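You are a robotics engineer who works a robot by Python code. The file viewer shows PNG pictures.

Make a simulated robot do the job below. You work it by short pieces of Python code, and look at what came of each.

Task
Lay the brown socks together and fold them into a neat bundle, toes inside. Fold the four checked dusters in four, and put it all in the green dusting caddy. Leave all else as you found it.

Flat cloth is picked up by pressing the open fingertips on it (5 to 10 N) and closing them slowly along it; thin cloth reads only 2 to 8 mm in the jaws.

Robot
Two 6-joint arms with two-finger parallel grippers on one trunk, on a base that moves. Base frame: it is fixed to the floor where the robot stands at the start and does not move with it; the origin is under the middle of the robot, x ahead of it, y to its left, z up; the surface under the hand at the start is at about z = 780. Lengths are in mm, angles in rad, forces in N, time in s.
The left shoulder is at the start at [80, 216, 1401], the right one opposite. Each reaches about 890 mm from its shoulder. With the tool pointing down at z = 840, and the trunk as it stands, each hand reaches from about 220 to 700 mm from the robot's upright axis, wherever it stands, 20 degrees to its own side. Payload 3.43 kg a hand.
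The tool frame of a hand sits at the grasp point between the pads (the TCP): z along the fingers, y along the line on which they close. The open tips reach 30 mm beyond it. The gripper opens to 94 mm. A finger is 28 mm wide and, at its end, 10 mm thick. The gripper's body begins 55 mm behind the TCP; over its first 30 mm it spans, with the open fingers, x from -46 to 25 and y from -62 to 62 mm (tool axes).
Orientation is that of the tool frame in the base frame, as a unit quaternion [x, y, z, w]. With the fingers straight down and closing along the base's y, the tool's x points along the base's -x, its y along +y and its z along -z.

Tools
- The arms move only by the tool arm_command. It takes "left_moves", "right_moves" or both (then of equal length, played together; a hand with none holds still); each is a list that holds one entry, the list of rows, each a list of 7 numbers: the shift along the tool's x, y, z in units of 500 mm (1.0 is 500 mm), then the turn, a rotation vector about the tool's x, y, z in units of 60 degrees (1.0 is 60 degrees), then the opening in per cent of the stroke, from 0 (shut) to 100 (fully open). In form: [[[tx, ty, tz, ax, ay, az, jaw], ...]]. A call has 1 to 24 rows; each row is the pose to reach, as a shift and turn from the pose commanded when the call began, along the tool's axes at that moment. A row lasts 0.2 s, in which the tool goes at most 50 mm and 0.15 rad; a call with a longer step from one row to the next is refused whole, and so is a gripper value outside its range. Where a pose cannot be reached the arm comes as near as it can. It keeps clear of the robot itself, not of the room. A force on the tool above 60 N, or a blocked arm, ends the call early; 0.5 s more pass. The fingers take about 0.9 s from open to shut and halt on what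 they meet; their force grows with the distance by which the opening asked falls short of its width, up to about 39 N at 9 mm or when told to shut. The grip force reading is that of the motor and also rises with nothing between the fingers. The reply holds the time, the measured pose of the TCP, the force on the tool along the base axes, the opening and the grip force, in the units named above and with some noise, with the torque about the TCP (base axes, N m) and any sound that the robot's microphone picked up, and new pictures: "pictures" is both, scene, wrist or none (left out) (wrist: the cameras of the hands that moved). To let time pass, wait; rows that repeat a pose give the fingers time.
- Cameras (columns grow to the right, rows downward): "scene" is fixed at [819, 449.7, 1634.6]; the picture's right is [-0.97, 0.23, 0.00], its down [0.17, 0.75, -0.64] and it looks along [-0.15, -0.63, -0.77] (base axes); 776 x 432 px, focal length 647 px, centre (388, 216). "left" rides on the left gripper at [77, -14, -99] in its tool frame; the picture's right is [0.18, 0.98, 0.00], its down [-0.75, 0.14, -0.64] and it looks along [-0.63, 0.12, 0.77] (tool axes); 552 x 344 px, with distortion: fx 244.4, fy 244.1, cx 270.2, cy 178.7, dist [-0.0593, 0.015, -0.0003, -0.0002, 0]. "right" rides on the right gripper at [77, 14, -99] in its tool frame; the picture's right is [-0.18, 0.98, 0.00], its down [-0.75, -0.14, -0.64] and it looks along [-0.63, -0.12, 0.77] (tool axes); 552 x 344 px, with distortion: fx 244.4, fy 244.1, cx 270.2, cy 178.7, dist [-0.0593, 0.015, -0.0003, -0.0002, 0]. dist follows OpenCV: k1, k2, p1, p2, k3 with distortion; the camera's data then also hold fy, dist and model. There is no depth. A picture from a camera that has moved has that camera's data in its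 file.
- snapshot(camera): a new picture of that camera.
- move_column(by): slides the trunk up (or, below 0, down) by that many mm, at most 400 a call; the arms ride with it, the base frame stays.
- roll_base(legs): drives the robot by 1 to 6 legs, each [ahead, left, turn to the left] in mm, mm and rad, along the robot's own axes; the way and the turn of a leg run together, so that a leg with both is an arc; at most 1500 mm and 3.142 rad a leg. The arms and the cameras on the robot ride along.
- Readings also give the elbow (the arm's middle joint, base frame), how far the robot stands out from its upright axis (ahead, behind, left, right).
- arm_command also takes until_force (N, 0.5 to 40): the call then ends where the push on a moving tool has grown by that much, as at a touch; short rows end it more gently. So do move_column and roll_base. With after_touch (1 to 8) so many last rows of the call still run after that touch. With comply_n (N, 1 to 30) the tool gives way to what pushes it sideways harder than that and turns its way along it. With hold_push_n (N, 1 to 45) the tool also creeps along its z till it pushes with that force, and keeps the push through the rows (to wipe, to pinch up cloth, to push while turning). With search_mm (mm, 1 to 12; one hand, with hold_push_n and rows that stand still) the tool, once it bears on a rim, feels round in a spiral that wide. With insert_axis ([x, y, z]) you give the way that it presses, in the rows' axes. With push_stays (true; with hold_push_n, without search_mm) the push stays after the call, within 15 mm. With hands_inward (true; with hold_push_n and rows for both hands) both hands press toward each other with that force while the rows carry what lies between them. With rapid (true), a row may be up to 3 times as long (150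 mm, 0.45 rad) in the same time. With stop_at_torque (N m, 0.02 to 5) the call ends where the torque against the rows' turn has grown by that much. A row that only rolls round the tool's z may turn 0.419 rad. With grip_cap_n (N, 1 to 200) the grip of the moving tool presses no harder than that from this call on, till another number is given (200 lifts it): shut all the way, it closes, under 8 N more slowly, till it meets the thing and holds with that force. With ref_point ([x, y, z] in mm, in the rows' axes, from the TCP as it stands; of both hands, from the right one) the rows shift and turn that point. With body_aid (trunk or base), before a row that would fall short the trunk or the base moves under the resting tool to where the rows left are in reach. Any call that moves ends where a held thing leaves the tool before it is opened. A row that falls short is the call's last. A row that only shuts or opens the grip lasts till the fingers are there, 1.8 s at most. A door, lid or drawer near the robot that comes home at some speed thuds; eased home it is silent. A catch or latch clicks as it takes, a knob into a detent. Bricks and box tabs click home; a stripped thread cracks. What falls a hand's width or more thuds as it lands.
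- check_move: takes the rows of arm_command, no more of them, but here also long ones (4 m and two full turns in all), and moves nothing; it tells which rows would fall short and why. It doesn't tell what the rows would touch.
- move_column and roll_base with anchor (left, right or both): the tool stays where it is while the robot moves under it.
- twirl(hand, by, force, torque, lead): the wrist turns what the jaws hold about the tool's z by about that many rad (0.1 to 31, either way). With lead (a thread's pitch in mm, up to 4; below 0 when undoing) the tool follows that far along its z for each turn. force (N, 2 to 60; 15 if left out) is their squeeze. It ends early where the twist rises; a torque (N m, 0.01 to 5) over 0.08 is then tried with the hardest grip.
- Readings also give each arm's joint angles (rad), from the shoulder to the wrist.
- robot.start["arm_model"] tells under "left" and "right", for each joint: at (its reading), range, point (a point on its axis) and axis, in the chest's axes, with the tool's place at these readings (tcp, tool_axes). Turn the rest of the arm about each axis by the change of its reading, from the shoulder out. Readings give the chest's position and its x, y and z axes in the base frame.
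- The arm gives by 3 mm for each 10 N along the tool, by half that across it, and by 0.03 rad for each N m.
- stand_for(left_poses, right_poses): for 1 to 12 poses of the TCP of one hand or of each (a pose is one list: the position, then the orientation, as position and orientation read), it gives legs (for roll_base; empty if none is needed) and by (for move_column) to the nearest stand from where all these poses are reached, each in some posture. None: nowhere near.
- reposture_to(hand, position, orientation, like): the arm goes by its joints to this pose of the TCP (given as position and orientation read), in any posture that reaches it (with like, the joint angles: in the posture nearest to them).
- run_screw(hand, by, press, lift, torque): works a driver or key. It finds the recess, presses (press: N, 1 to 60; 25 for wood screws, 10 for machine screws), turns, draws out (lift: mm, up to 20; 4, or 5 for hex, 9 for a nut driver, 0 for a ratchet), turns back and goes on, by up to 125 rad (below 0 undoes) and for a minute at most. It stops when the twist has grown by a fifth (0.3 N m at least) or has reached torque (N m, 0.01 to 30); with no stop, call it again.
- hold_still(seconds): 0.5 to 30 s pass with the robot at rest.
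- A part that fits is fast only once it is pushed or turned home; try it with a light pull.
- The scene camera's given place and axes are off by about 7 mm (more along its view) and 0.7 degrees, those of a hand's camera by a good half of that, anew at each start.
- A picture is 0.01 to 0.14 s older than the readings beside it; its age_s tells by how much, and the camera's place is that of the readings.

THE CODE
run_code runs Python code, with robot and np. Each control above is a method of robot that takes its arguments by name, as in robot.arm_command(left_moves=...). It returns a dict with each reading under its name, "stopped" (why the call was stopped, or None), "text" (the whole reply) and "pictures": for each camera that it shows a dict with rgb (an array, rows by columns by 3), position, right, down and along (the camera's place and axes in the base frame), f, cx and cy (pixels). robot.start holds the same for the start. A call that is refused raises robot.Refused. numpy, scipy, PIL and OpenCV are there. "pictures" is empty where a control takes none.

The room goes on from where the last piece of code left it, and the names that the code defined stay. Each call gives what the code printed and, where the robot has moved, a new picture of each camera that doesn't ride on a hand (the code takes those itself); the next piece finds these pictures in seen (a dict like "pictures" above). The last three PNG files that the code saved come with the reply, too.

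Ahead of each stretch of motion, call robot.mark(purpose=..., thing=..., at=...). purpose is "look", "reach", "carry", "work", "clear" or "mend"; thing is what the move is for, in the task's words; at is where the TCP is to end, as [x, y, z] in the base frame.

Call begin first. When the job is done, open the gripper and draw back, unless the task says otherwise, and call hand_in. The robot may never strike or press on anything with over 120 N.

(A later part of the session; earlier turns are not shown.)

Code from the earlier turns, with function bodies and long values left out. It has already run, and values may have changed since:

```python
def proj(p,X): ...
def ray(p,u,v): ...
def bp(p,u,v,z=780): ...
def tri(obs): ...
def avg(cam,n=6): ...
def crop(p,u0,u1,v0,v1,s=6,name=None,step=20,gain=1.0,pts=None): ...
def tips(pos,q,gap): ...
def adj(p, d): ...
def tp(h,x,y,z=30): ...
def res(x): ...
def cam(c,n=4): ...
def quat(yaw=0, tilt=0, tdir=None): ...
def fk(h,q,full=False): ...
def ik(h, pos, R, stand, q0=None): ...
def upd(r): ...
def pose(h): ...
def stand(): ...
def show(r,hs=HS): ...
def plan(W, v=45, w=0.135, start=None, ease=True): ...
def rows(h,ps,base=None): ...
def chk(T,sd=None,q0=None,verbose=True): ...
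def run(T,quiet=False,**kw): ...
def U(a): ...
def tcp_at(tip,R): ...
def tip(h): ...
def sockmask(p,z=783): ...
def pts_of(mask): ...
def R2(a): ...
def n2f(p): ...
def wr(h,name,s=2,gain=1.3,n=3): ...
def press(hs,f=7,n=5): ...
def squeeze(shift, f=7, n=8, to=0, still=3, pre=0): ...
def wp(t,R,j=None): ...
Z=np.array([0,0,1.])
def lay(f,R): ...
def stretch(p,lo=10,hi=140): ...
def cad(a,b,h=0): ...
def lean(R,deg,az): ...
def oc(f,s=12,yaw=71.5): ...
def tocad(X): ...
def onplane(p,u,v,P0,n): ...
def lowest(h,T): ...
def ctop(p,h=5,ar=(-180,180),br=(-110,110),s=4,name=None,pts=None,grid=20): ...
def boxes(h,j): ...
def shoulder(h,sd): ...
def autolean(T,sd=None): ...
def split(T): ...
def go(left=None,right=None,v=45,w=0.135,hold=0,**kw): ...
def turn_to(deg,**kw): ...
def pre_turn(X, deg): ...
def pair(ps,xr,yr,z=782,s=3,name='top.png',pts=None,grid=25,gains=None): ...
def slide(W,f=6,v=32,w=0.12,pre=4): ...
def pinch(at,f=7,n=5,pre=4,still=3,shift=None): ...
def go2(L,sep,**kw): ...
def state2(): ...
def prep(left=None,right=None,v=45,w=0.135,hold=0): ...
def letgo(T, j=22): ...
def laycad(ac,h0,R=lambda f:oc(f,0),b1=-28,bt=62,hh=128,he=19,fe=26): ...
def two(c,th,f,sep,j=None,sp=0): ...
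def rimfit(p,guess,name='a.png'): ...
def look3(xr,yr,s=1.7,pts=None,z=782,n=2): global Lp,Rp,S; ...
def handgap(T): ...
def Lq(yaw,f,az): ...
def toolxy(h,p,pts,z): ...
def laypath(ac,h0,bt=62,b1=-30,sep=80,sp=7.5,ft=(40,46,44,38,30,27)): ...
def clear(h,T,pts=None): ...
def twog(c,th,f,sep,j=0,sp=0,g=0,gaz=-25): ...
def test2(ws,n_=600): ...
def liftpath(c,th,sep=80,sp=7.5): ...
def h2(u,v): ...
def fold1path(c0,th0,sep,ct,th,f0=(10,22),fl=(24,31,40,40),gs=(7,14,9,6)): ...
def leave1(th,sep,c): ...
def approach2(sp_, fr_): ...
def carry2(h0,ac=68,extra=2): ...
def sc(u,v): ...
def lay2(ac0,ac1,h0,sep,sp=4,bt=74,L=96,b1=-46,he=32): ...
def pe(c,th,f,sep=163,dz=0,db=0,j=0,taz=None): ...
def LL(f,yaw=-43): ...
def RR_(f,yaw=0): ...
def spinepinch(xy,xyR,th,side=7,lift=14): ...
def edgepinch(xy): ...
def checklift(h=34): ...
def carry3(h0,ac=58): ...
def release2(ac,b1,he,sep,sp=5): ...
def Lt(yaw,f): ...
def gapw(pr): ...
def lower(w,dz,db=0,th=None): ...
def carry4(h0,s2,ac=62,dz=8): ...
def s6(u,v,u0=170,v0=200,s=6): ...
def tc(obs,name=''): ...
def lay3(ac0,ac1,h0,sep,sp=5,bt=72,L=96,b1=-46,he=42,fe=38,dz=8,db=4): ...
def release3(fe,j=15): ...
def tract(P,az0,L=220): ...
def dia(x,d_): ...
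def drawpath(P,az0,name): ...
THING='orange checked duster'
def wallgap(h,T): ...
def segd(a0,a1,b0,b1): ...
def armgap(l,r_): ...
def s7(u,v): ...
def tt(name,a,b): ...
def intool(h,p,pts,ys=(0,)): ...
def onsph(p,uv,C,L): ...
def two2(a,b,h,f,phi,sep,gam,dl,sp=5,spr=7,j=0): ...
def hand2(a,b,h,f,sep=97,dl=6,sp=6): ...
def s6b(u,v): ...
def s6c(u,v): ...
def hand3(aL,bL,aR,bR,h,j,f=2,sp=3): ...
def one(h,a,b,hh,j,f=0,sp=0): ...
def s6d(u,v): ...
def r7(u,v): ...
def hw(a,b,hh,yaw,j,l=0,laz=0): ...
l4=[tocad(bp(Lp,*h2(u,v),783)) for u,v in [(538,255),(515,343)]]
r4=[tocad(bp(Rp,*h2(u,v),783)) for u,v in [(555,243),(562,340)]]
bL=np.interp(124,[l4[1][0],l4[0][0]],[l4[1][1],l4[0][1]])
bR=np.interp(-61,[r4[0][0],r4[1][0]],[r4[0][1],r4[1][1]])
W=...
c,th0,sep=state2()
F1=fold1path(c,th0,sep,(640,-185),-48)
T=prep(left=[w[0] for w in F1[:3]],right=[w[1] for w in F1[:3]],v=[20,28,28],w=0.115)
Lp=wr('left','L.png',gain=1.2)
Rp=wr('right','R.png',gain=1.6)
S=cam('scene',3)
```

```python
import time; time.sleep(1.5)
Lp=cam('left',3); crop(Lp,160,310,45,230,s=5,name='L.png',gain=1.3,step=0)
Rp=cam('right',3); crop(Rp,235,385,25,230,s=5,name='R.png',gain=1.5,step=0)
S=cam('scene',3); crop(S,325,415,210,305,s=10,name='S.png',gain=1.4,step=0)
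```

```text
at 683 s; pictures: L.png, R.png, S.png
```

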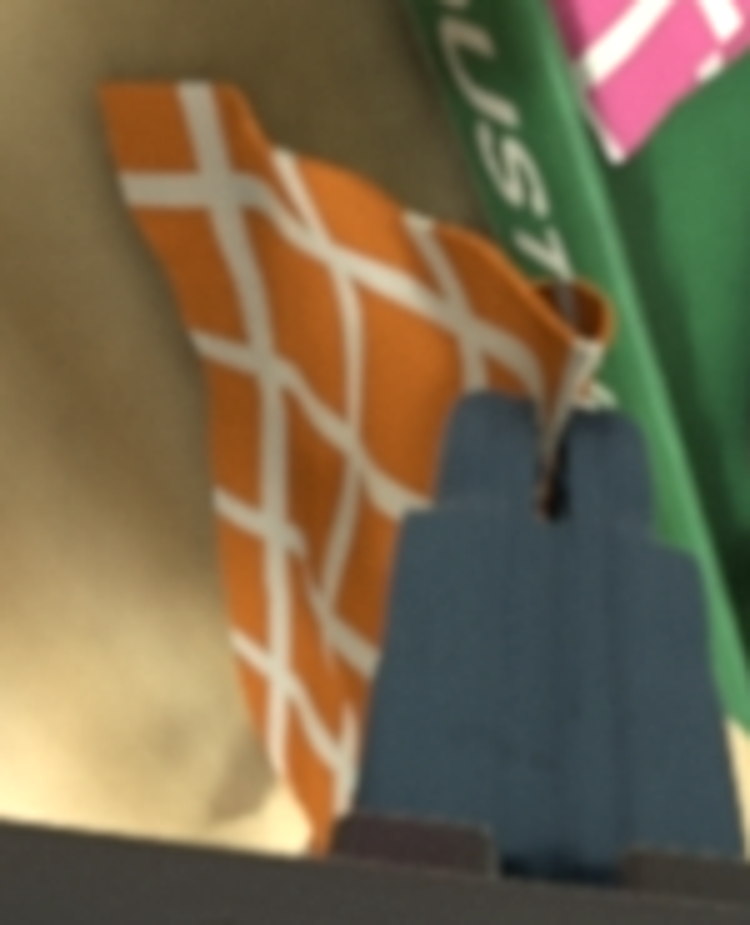

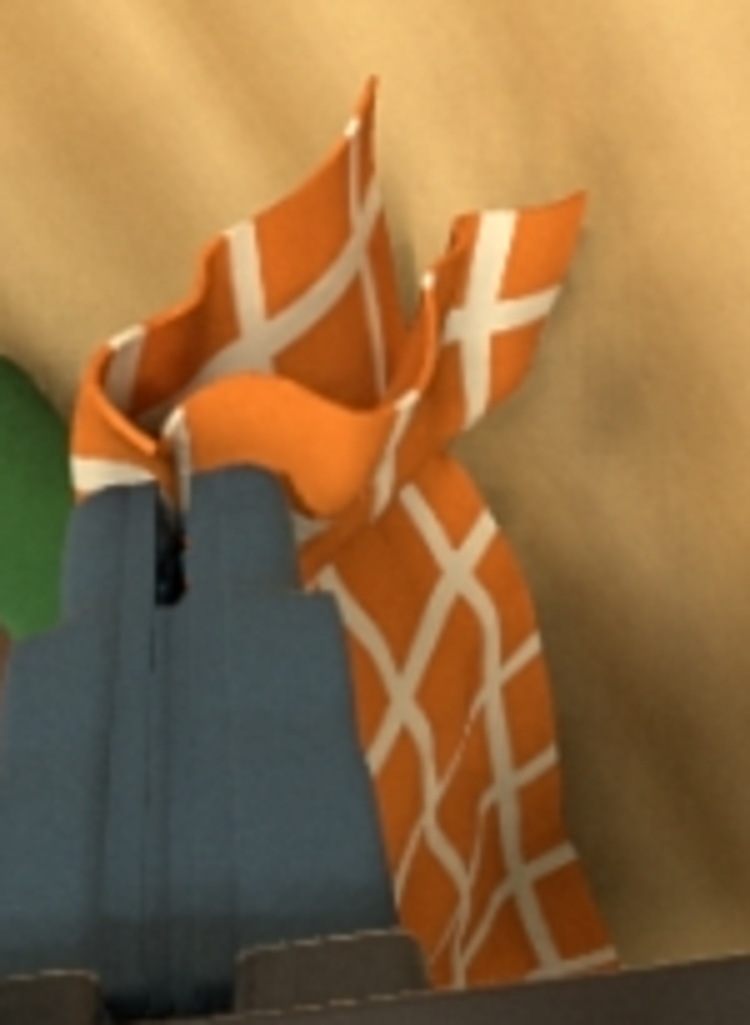

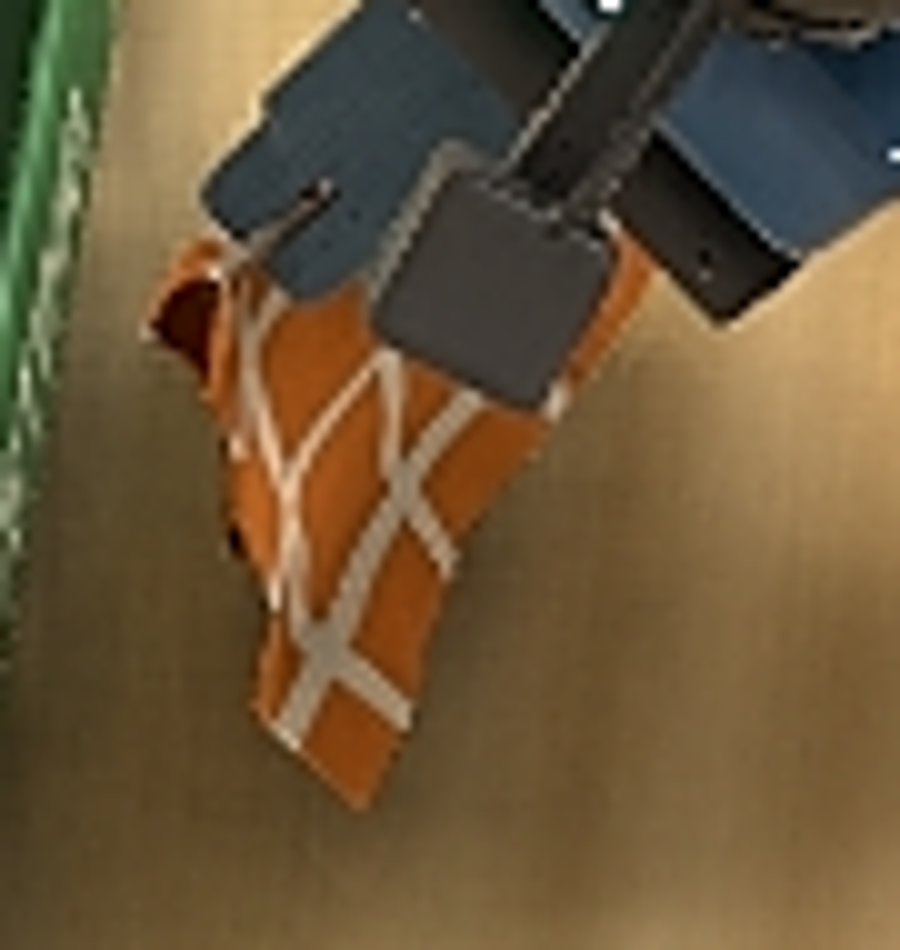

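```python
c,th0,sep=state2(); print(c,th0,sep)
def layaway(E,th,sep,fe=-15):
    E=np.array([E[0],E[1],780.]); F=U(th)
    ws=[twog((c*[1,1,0]+(E-140*F)*[1,1,0])/2+[5,0,0]+920*Z,(th0+th)/2,20,sep,0,0,6,-10)]
    ws+=[twog(E+a*F+h*Z,th,f,sep,0,0,0) for a,h,f in ((-140,124,16),(-124,104,12),(-72,64,0),(-26,25,fe*.75),(0,11,fe))]
    return ws
for E,th_,fe in [((635,-55),20,-15),((630,-60),25,-20),((625,-60),20,-20)]:
    ws=layaway(E,th_,sep+.5,fe)
    try:
        T=prep(left=[w[0] for w in ws],right=[w[1] for w in ws],v=[28,24,20,26,24,16],w=0.115); print(E,th_,fe,'ok',handgap(T),[armgap(T['left'][i],T['right'][i])[0] for i in range(0,len(T['left']),4)])
    except Exception as e: print(E,th_,fe,e)
    sp_=np.array([*E,780.])+17*U(th_); d=-U(th_); t2=th_-90
    w=twog(sp_+58*d+10*Z,t2,0,99,40,3); print('fold2',armgap(w[0],w[1]))
```

```text
[ 642.98 -187.68  907.5 ] -47.52624620595097 186.32275710257514
left extra tilt [ 0.  0.  0.  0.  0.  0.  2.  4.  7. 10. 12. 14. 14. 12. 12. 12. 10. 10.  8.  8.  6.  6.]
right extra tilt [0. 0. 0. 0. 0. 0. 0. 0. 0. 2. 4. 6. 6. 6. 6. 6. 4. 2. 0. 0. 0. 0.]
left 22 rows; worst ik 0.4 at 20 last 0.0 min elbow z 922 max dq 0.14 end q [-0.16  0.33  0.    1.57  0.2  -1.99 -0.79]
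right 22 rows; worst ik 0.7 at 8 last 0.0 min elbow z 930 max dq 0.24 end q [-0.32  0.85  0.    0.67 -0.06 -1.77 -1.82]
   left rim (87.8, 'fing', 0) low (851.0, 'carr', 21)
   right rim (14.7, 'body', 21) low (850.0, 'carr', 21)
(635, -55) 20 -15 ok (84.5, 'wrist', 1) [184, 186, 186, 192, 190, 189]
fold2 (100, np.float64(0.0), np.float64(0.0))
left extra tilt [ 0.  0.  0.  0.  0.  2.  4.  6.  9. 12. 14. 16. 16. 14. 12. 12. 10. 10. 10. 10.  8.  8.]
right extra tilt [0. 0. 0. 0. 0. 0. 0. 0. 0. 2. 4. 6. 6. 6. 6. 4. 4. 2. 0. 0. 0. 2.]
left 22 rows; worst ik 0.5 at 20 last 0.3 min elbow z 923 max dq 0.15 end q [-0.15  0.31  0.    1.58  0.29 -1.99 -0.69]
right 22 rows; worst ik 0.3 at 15 last 0.0 min elbow z 932 max dq 0.32 end q [-0.33  0.95  0.    0.46 -0.11 -1.7  -1.88]
   left rim (87.6, 'fing', 0) low (846.9, 'carr', 21)
   right rim (9.9, 'body', 21) low (847.3, 'carr', 21)
(630, -60) 25 -20 ok (83.2, 'wrist', 2) [184, 185, 188, 193, 191, 190]
fold2 (102, np.float64(0.0), np.float64(0.0))
left extra tilt [ 0.  0.  0.  0.  0.  1.  4.  6.  8. 11. 14. 16. 14. 12. 12. 12. 10. 10. 10. 10. 10. 10.]
right extra tilt [0. 0. 0. 0. 0. 0. 0. 0. 2. 2. 4. 6. 6. 6. 6. 6. 6. 4. 2. 0. 0. 0.]
left 22 rows; worst ik 0.9 at 18 last 0.0 min elbow z 922 max dq 0.15 end q [-0.15  0.3   0.    1.6   0.27 -1.98 -0.79]
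right 22 rows; worst ik 0.0 at 21 last 0.0 min elbow z 928 max dq 0.28 end q [-0.32  0.92  0.    0.5  -0.08 -1.76 -1.81]
   left rim (88.3, 'fing', 0) low (847.9, 'carr', 21)
   right rim (11.9, 'body', 21) low (846.0, 'carr', 21)
(625, -60) 20 -20 ok (84.0, 'wrist', 1) [184, 186, 187, 192, 190, 191]
fold2 (101, np.float64(0.0), np.float64(0.0))
at 683 s; pictures: scene
```

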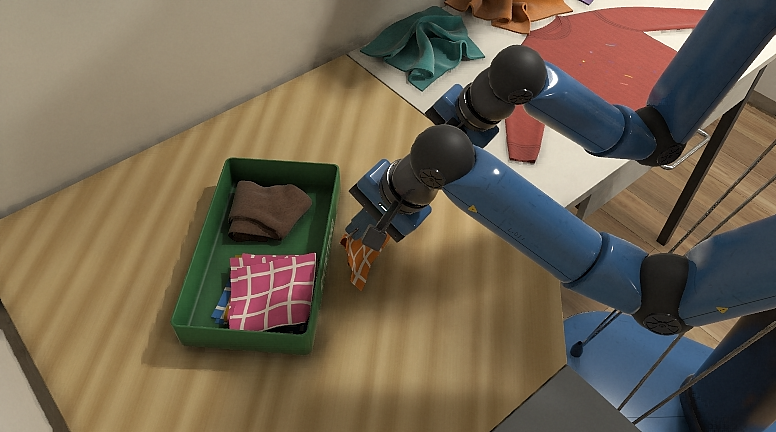

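```python
E1=(618,-38); th1=25
ws=layaway(E1,th1,sep+.5,-14)
T=prep(left=[w[0] for w in ws],right=[w[1] for w in ws],v=[26,22,16,24,22,14],w=0.11)
robot.mark(purpose='work',thing=THING,at=list(map(float,ws[-1][0][0])))
run(T)
Lp=wr('left','L.png',gain=1.2); Rp=wr('right','R.png',gain=1.6)
S=cam('scene',3); crop(S,320,580,170,400,s=4,name='S.png',gain=1.3,step=0)
```

```text
left extra tilt [ 0.  0.  0.  0.  0.  0.  2.  4.  6.  9. 12. 14. 16. 16. 14. 14. 12. 12. 10. 10. 10.  8.  8.  8.]
right extra tilt [0. 0. 0. 0. 0. 0. 0. 0. 0. 2. 2. 4. 6. 6. 6. 6. 6. 6. 4. 2. 0. 0. 0. 0.]
left 24 rows; worst ik 0.5 at 14 last 0.0 min elbow z 921 max dq 0.14 end q [-0.15  0.21  0.    1.74  0.21 -1.97 -0.71]
right 24 rows; worst ik 0.0 at 14 last 0.0 min elbow z 929 max dq 0.22 end q [-0.36  0.78  0.    0.8  -0.07 -1.81 -1.87]
   left rim (87.8, 'fing', 0) low (851.3, 'carr', 23)
   right rim (29.5, 'body', 23) low (850.7, 'carr', 23)
t 688.5 stopped: None chest [  83.3   39.4  -12.1 1285.2]
  left [582.0, 51.8, 819.0] F [1.0, -1.5, 0.6] gap 2.0 gf 29.2 q [-0.148, 0.209, 0.0, 1.737, 0.204, -1.965, -0.712] el [311.0, 194.0, 939.0]
  right [662.5, -119.0, 820.9] F [-2.5, -0.1, 0.4] gap 2.0 gf 27.4 q [-0.361, 0.77, 0.0, 0.822, -0.068, -1.822, -1.868] el [392.0, -146.0, 1051.0]
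  | left joints allow a turn about the tool's z of: [2.269, -3.665] | right joints allow a turn about the tool's z of: [4.887, -1.047]
at 688 s; pictures: scene, L.png, R.png, S.png
```

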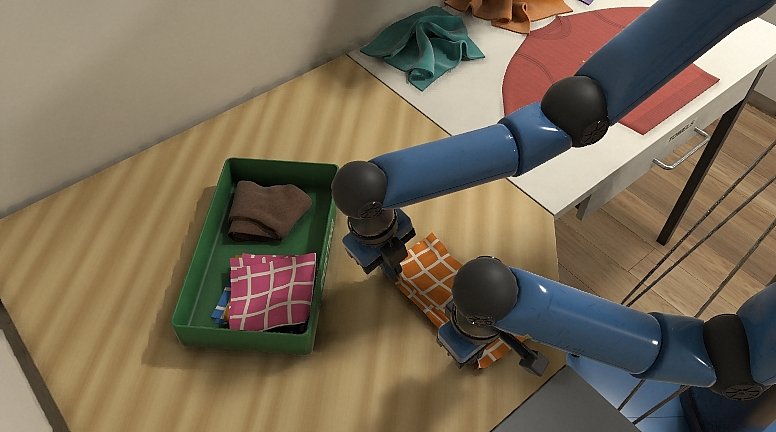

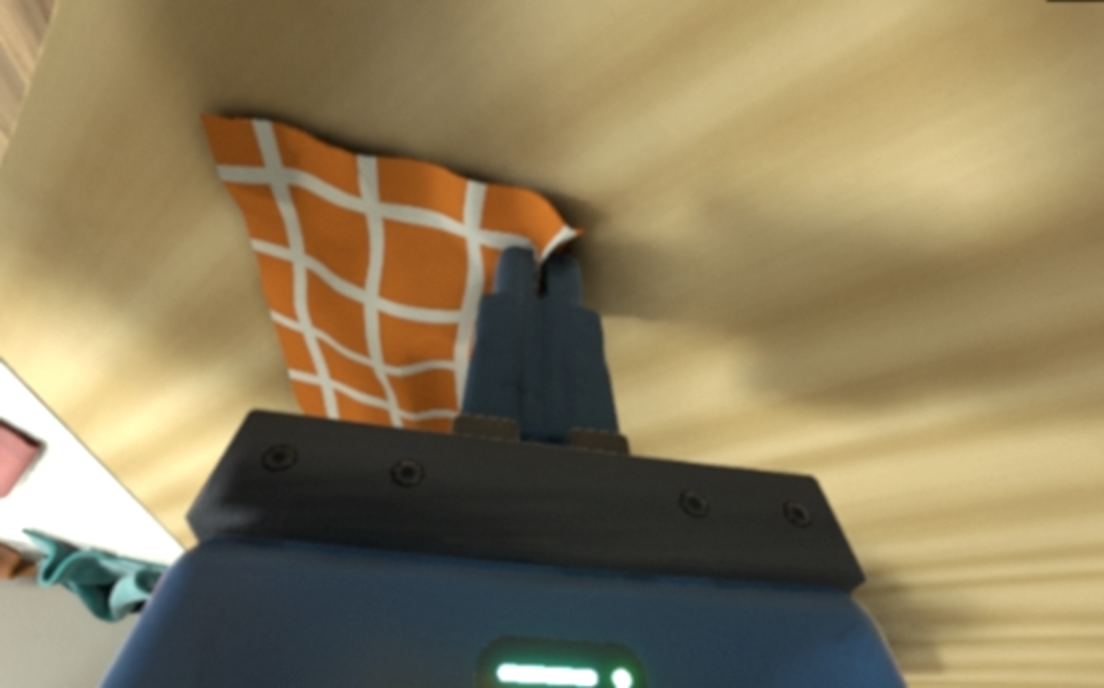

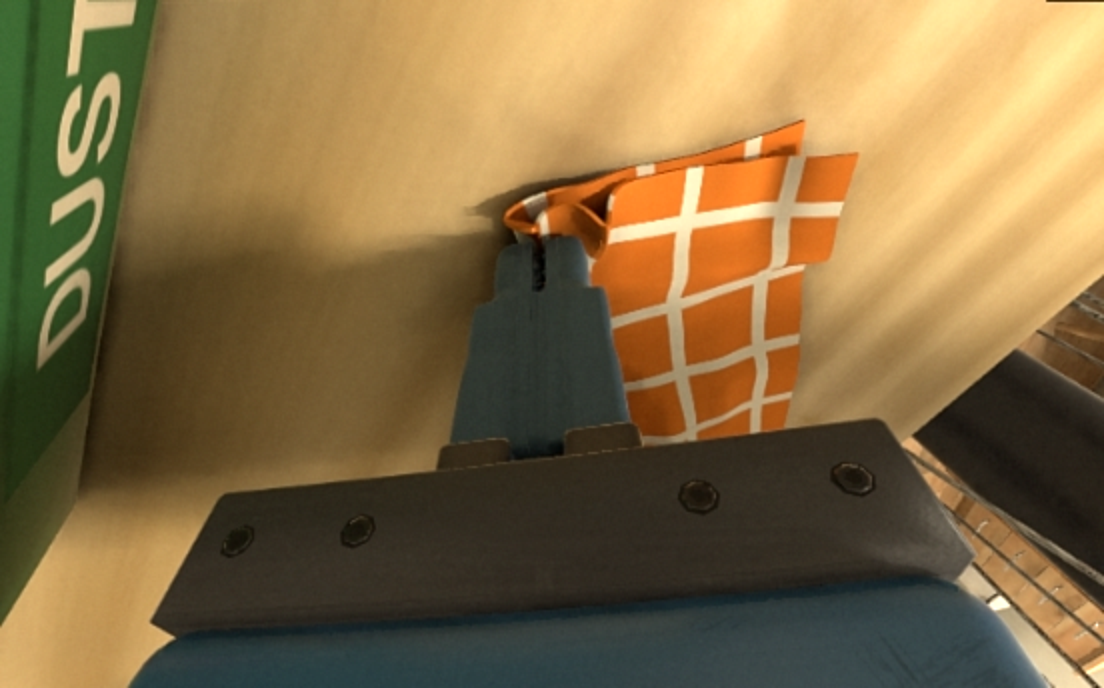

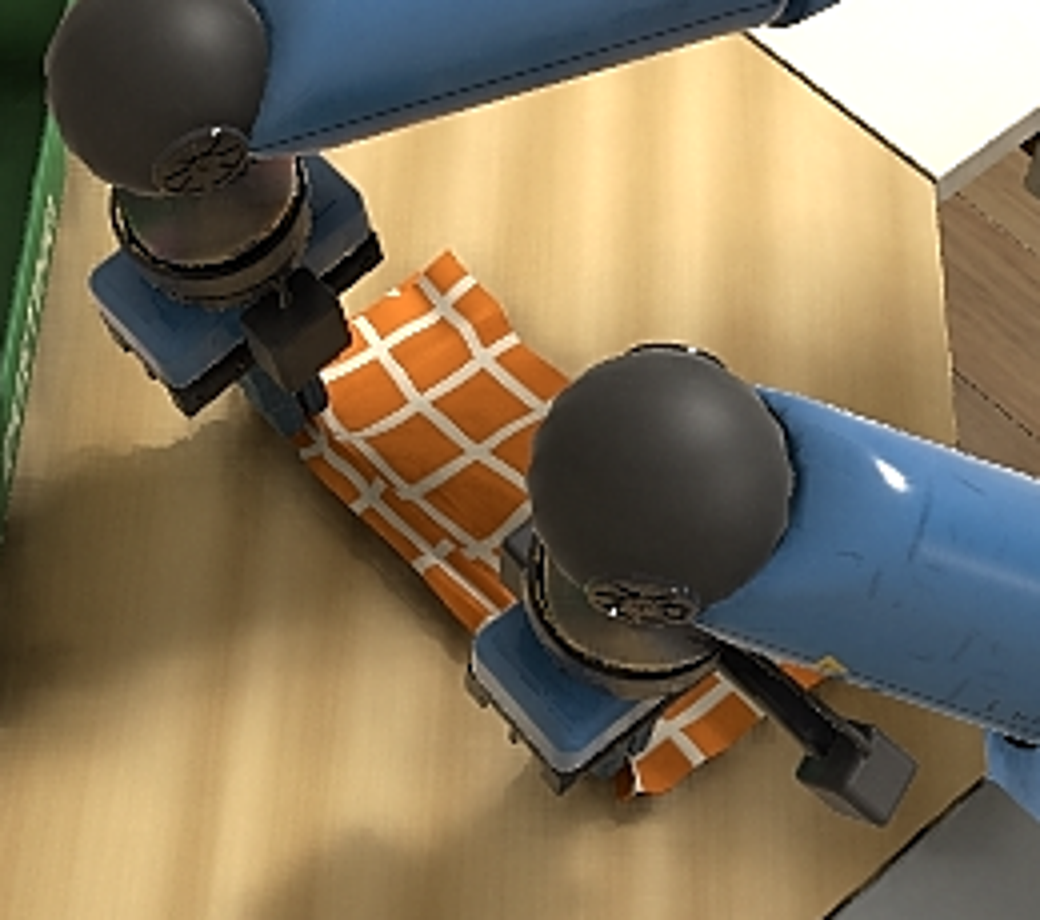

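```python
Rp=cam('right',5); crop(Rp,240,440,50,230,s=6,name='R.png',gain=1.5,step=0)
S=cam('scene',6); crop(S,385,465,230,340,s=9,name='S.png',gain=1.4,step=0)
Lp=cam('left',5); crop(Lp,90,300,45,220,s=5,name='L.png',gain=1.3,step=0)
```

```text
at 688 s; pictures: R.png, S.png, L.png
```

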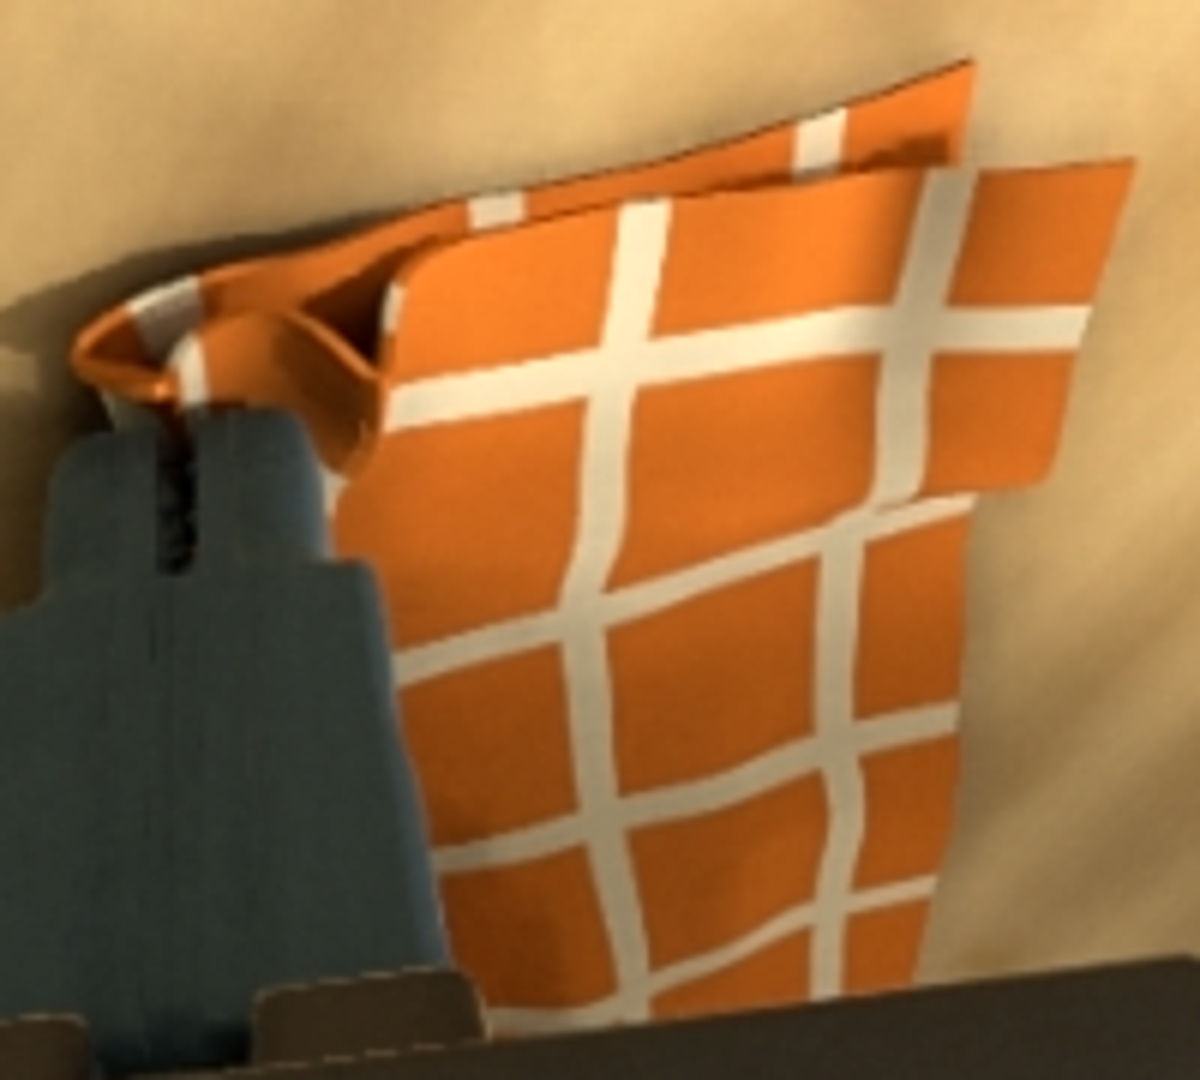

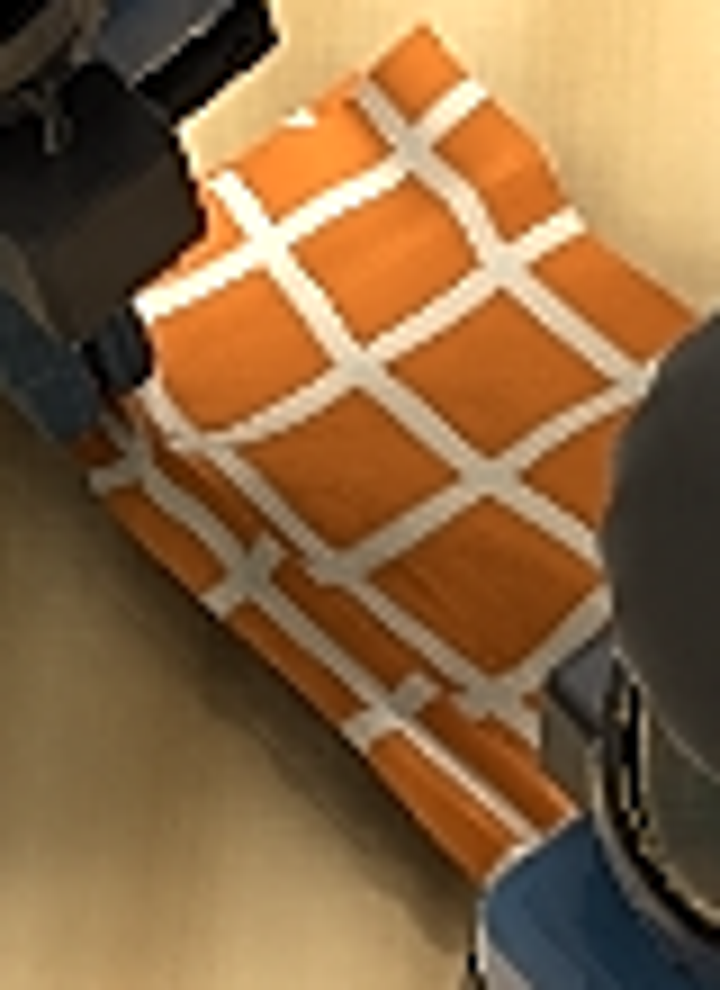

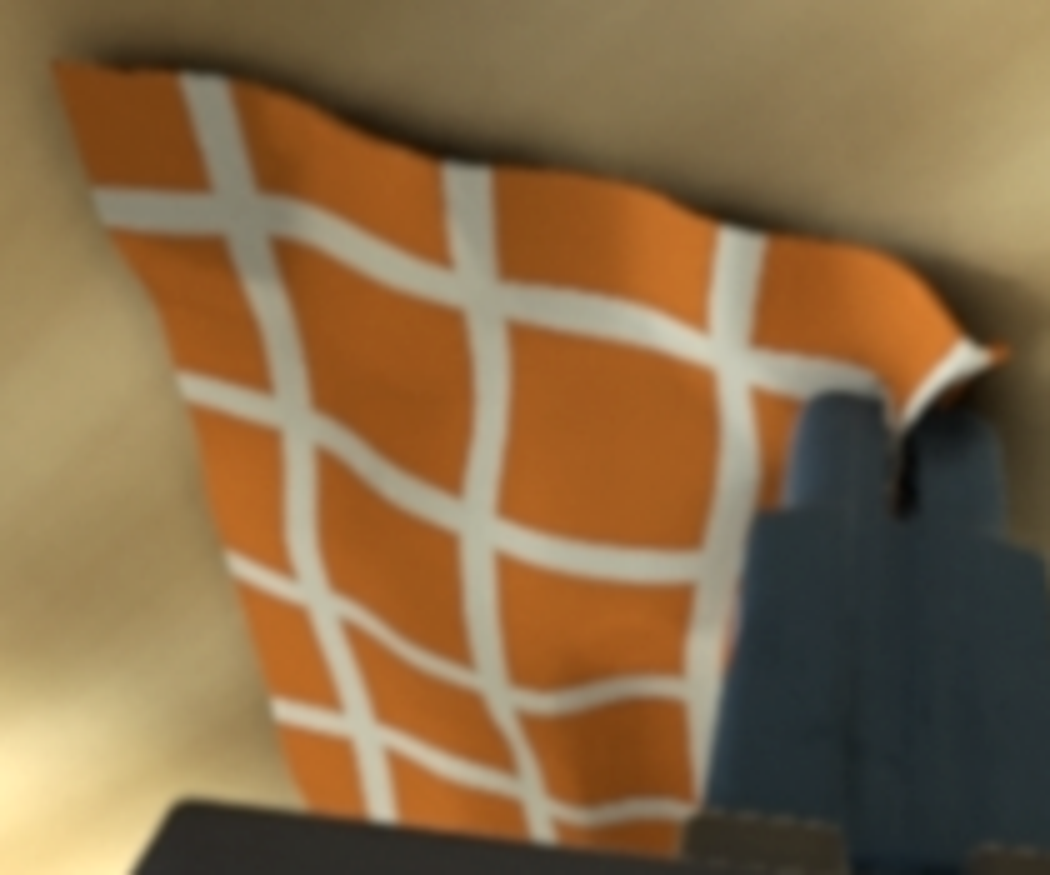

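```python
E=np.array([*E1,780.]); F=U(th1); sep=state2()[2]
ws=[twog(E+a*F+h*Z,th1+dt,f,sep+ds,j,0,0) for a,h,f,j,dt,ds in ((14,9,-10,18,0,0),(32,9,-4,18,0,0),(44,24,4,22,0,0),(36,52,8,28,-6,-4))]
T=prep(left=[w[0] for w in ws],right=[w[1] for w in ws],v=[10,12,16,22],w=0.11)
T=letgo(T,18)
robot.mark(purpose='clear',thing=THING,at=list(map(float,ws[-1][0][0])))
run(T)
Lp=wr('left','L.png',gain=1.2); Rp=wr('right','R.png',gain=1.6)
S=cam('scene',3); crop(S,320,580,170,400,s=4,name='S.png',gain=1.3,step=0)
```

```text
left extra tilt [2. 4. 2. 0. 0. 0. 0.]
left 7 rows; worst ik 0.0 at 2 last 0.0 min elbow z 941 max dq 0.08 end q [-0.23  0.26  0.    1.81 -0.11 -1.97 -0.84]
right 7 rows; worst ik 0.0 at 3 last 0.0 min elbow z 999 max dq 0.15 end q [-0.34  0.56  0.    1.33  0.03 -1.76 -1.77]
   left rim (147.6, 'body', 3) low (850.0, 'carr', 0)
   right rim (26.6, 'body', 1) low (850.0, 'carr', 1)
t 695.4 stopped: None chest [  83.8   39.3  -12.1 1285.2]
  left [617.7, 61.8, 861.7] F [0.5, -0.6, -1.8] gap 27.2 gf 0.0 q [-0.229, 0.262, 0.0, 1.81, -0.103, -1.977, -0.846] el [324.0, 178.0, 945.0]
  right [676.3, -110.8, 861.1] F [-0.3, -1.8, 0.7] gap 26.9 gf 0.1 q [-0.337, 0.562, 0.0, 1.333, 0.03, -1.761, -1.763] el [339.0, -160.0, 998.0]
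  | left joints allow a turn about the tool's z of: [2.094, -3.84] | right joints allow a turn about the tool's z of: [4.712, -1.222]
at 695 s; pictures: scene, L.png, R.png, S.png
```

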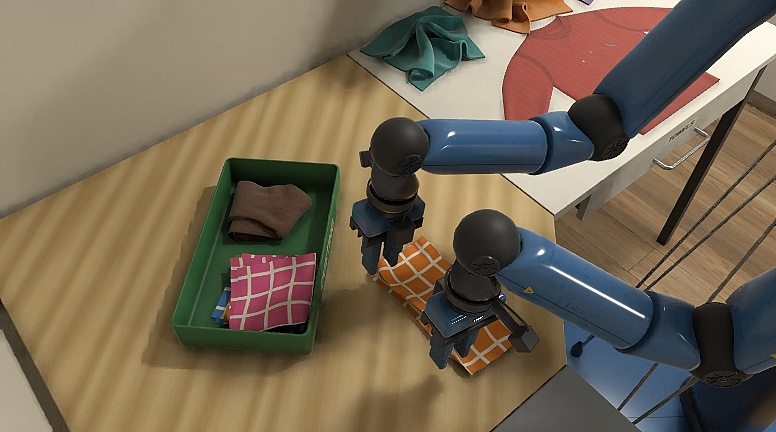

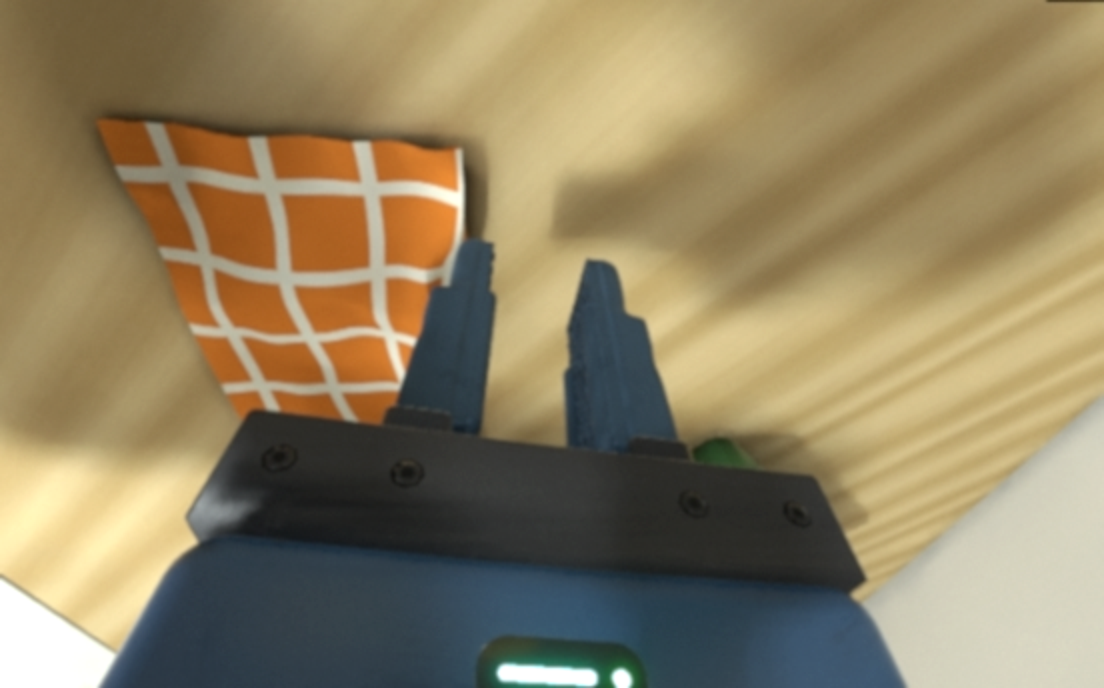

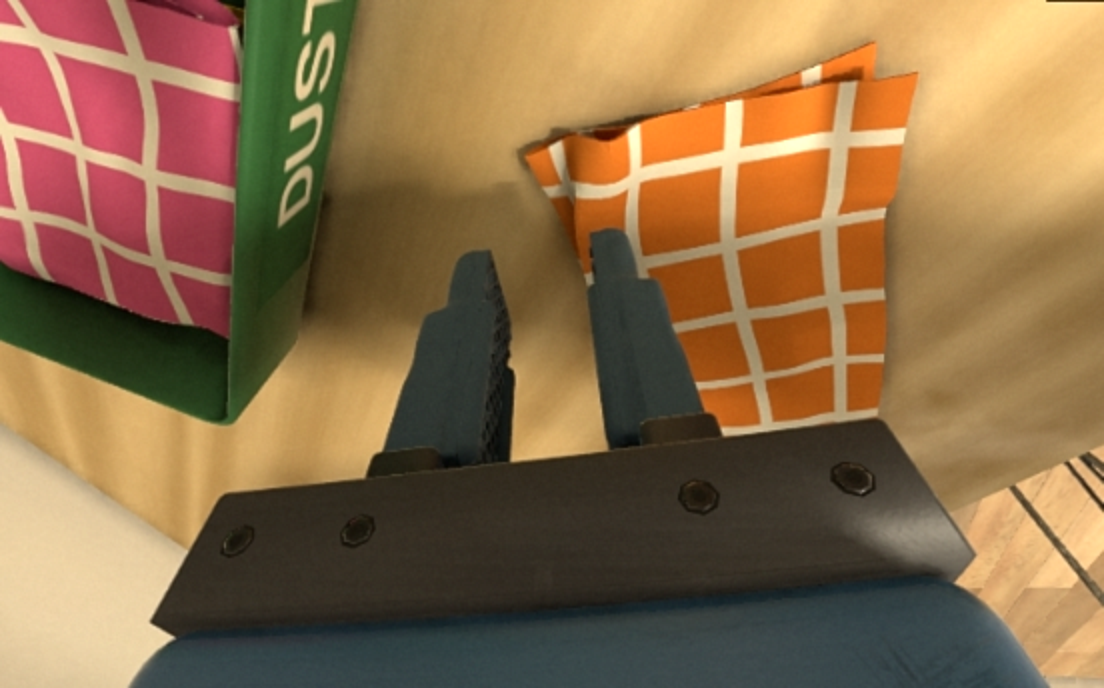

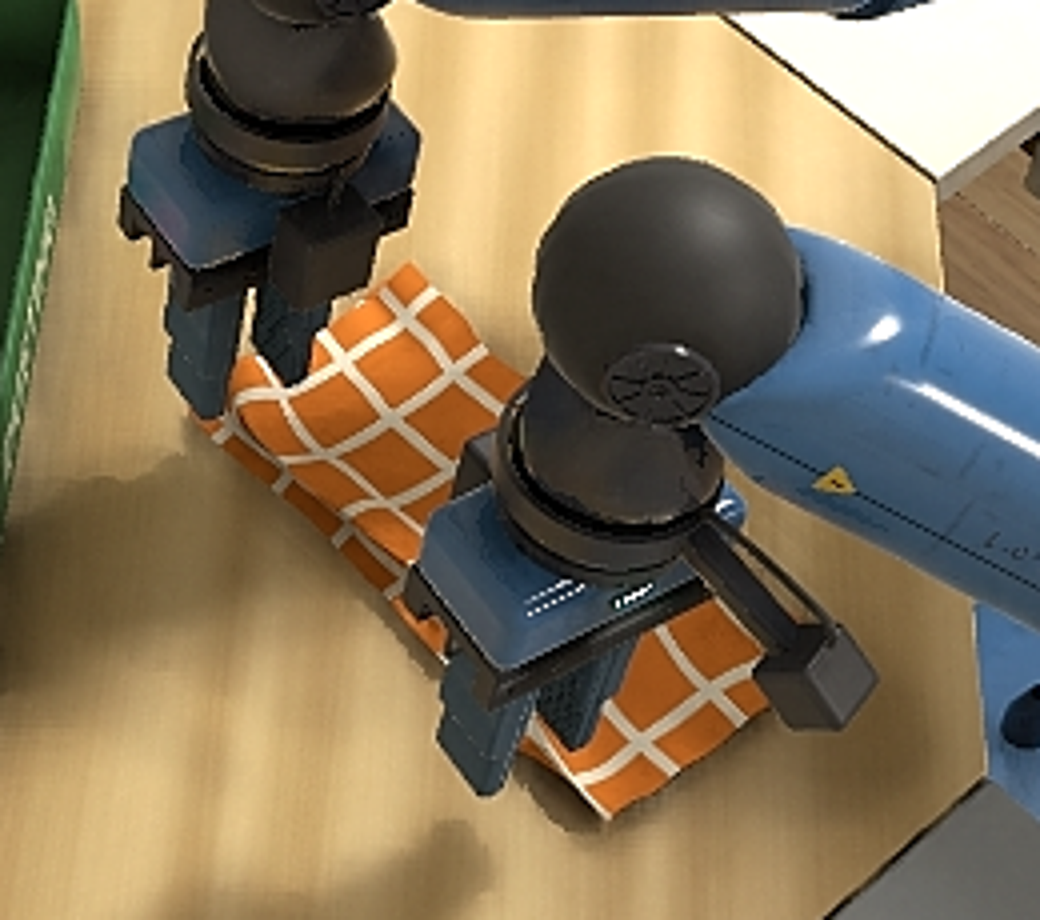

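```python
X,e=tri([(Lp,*h2(224,387)),(Rp,*h2(884,358))]); print('free4',X.round(1),np.round(e,1),bp(Lp,*h2(224,387),784).round(0),bp(Rp,*h2(884,358),784).round(0))
X,e=tri([(Lp,*h2(264,385)),(Rp,*h2(839,363))]); print('x47',X.round(1),np.round(e,1))
X,e=tri([(Lp,*h2(333,388)),(Rp,*h2(757,377))]); print('x46',X.round(1),np.round(e,1))
for n,uv in dict(A1=(215,440),A2=(277,490),A3=(337,543),A4=(392,597),endL=(607,820),freeR=(410,262)).items(): print(n,bp(S,*s6(*uv,320,170,4),786).round(0))
for n,uv in dict(spR=(525,155),botR=(875,42),topR=(917,72)).items(): print(n,bp(Rp,*h2(*uv),784).round(0))
for n,uv in dict(spL=(460,149),topL=(98,120)).items(): print(n,bp(Lp,*h2(*uv),786).round(0))
Rp=cam('right',5); crop(Rp,250,340,50,150,s=10,name='R.png',gain=1.5,step=0)
S=cam('scene',6); crop(S,360,435,240,335,s=10,name='S.png',gain=1.4,step=0)
```

```text
free4 [534.  -72.8 782.8] [0.1 0.1] [534. -72. 784.] [535. -74. 784.]
x47 [550.3 -65.1 782.3] [0.2 0.2]
x46 [581.1 -51.  785.4] [0.9 0.9]
A1 [ 687. -113.  786.]
A2 [668. -85. 786.]
A3 [651. -56. 786.]
A4 [637. -28. 786.]
endL [587.  77. 786.]
freeR [ 587. -182.  786.]
spR [ 698. -128.  784.]
botR [ 603. -179.  784.]
topR [ 587. -174.  784.]
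spL [590.  79. 786.]
topL [484.  37. 786.]
at 695 s; pictures: R.png, S.png
```

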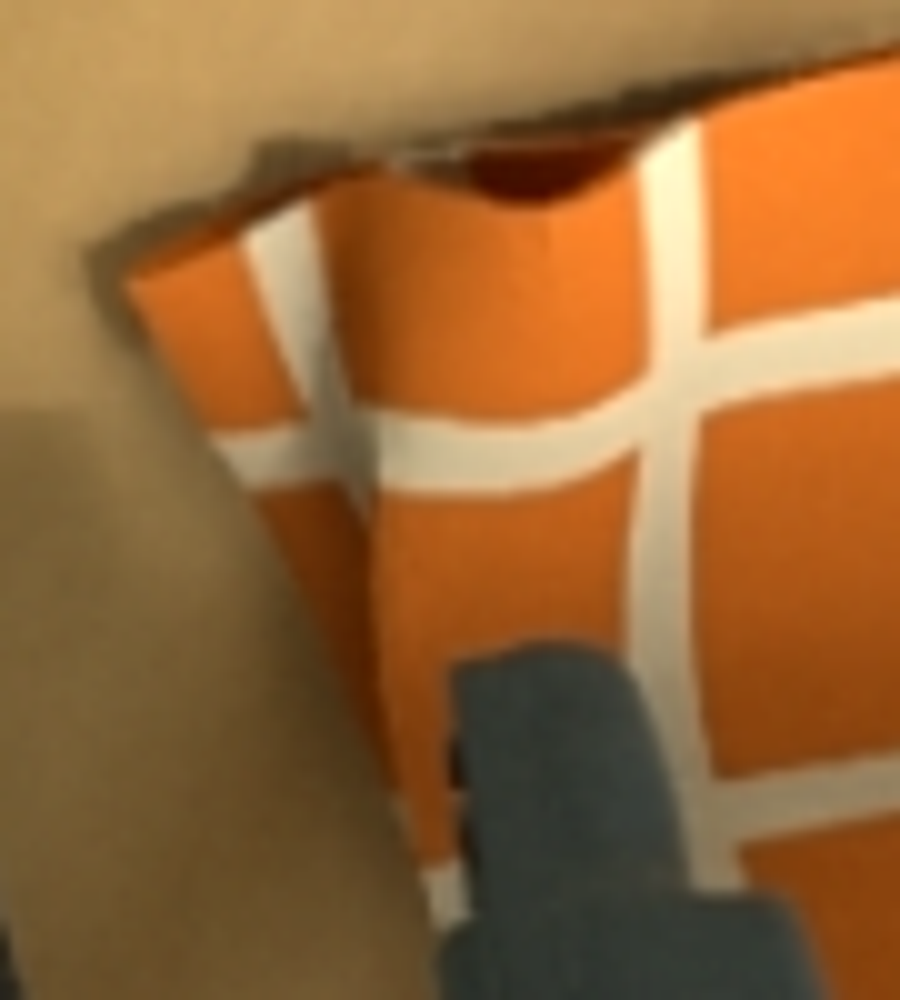

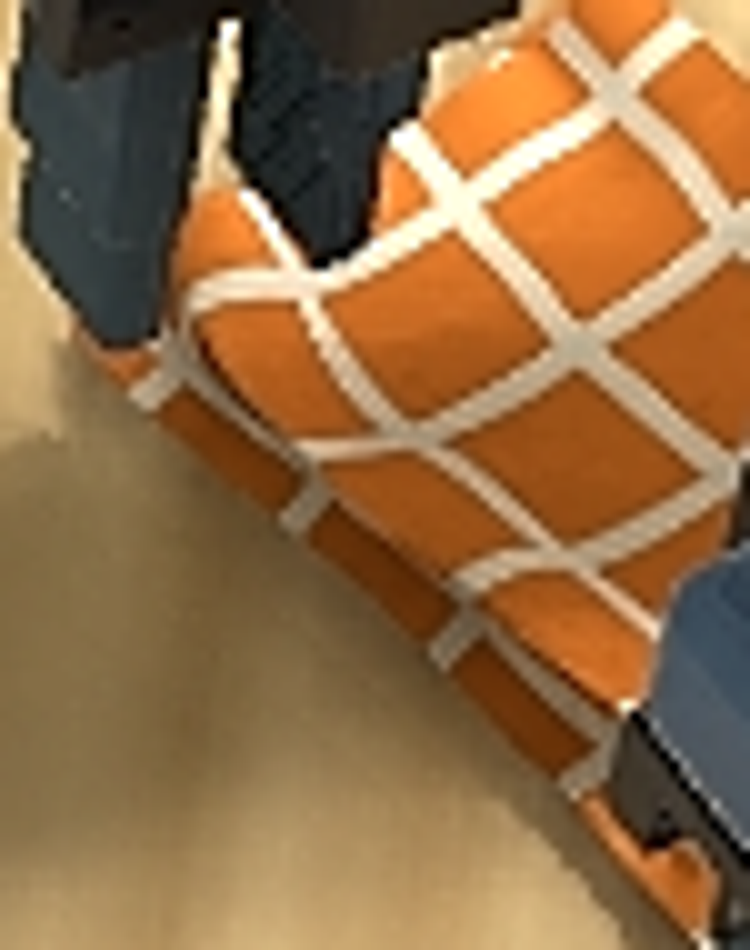

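```python
def pt(h,xy,hh,j,sp=2,th_=27.5):
    y=th_+(-90 if h=='left' else 90)
    return wp(np.array([xy[0],xy[1],782.+hh]),lean(quat(y),sp,y),j)
L1,R1,L2,R2=(595,49),(672,-103),(608,15),(654,-74)
segs=[({'left':[pt('left',L1,22,8,1),pt('left',L1,-1,4,1)],'right':[pt('right',R1,24,8,1),pt('right',R1,-.5,4,1)]},[24,12]),
      ({'left':[pt('left',L1,16,4,2),pt('left',L2,20,4,5),pt('left',L2,-1,4,5)],'right':[pt('right',R1,18,4,2),pt('right',R2,24,4,5),pt('right',R2,0,4,5)]},[16,24,12])]
T={'left':[],'right':[]}; st=None
for W,v in segs:
    t_=plan(W,v,0.12,start=st)
    for h in T: T[h]+=t_[h]+[t_[h][-1]]*2
    st={h:T[h][-1] for h in T}
ok,_=chk(T); g=handgap(T); print(ok,g,[clear(h,T[h]) for h in T]); assert ok and g[0]>3
print(robot.check_move(**{h+'_moves':[rows(h,T[h])] for h in T})['text'][:200])
robot.mark(purpose='work',thing=THING,at=list(map(float,T['left'][-1][0])))
run(T)
Lp=wr('left','L.png',gain=1.2); Rp=wr('right','R.png',gain=1.6)
S=cam('scene',3); crop(S,320,580,170,400,s=4,name='S.png',gain=1.3,step=0)
```

```text
left 15 rows; worst ik 0.0 at 1 last 0.0 min elbow z 940 max dq 0.11 end q [-0.26  0.26  0.    1.65  0.05 -1.84 -0.6 ]
right 15 rows; worst ik 0.0 at 2 last 0.0 min elbow z 1002 max dq 0.11 end q [-0.38  0.6   0.    1.11  0.08 -1.74 -1.86]
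True (23.4, 'back', 11) [(139.8, 'body', 14), (38.6, 'body', 4)]
every row is in reach
t 698.4 stopped: None chest [  82.8   39.6  -12.1 1285.4]
  left [607.2, 16.8, 812.8] F [-0.2, -0.3, 2.6] gap 4.1 gf 0.3 q [-0.264, 0.262, 0.0, 1.651, 0.051, -1.841, -0.602] el [321.9, 174.0, 945.0]
  right [655.7, -75.4, 813.4] F [-0.6, 0.4, 4.1] gap 4.1 gf 0.4 q [-0.387, 0.606, 0.0, 1.11, 0.08, -1.74, -1.868] el [349.0, -147.0, 1008.0]
  | left joints allow a turn about the tool's z of: [2.269, -3.491] | right joints allow a turn about the tool's z of: [4.887, -1.047]
at 698 s; pictures: scene, L.png, R.png, S.png
```

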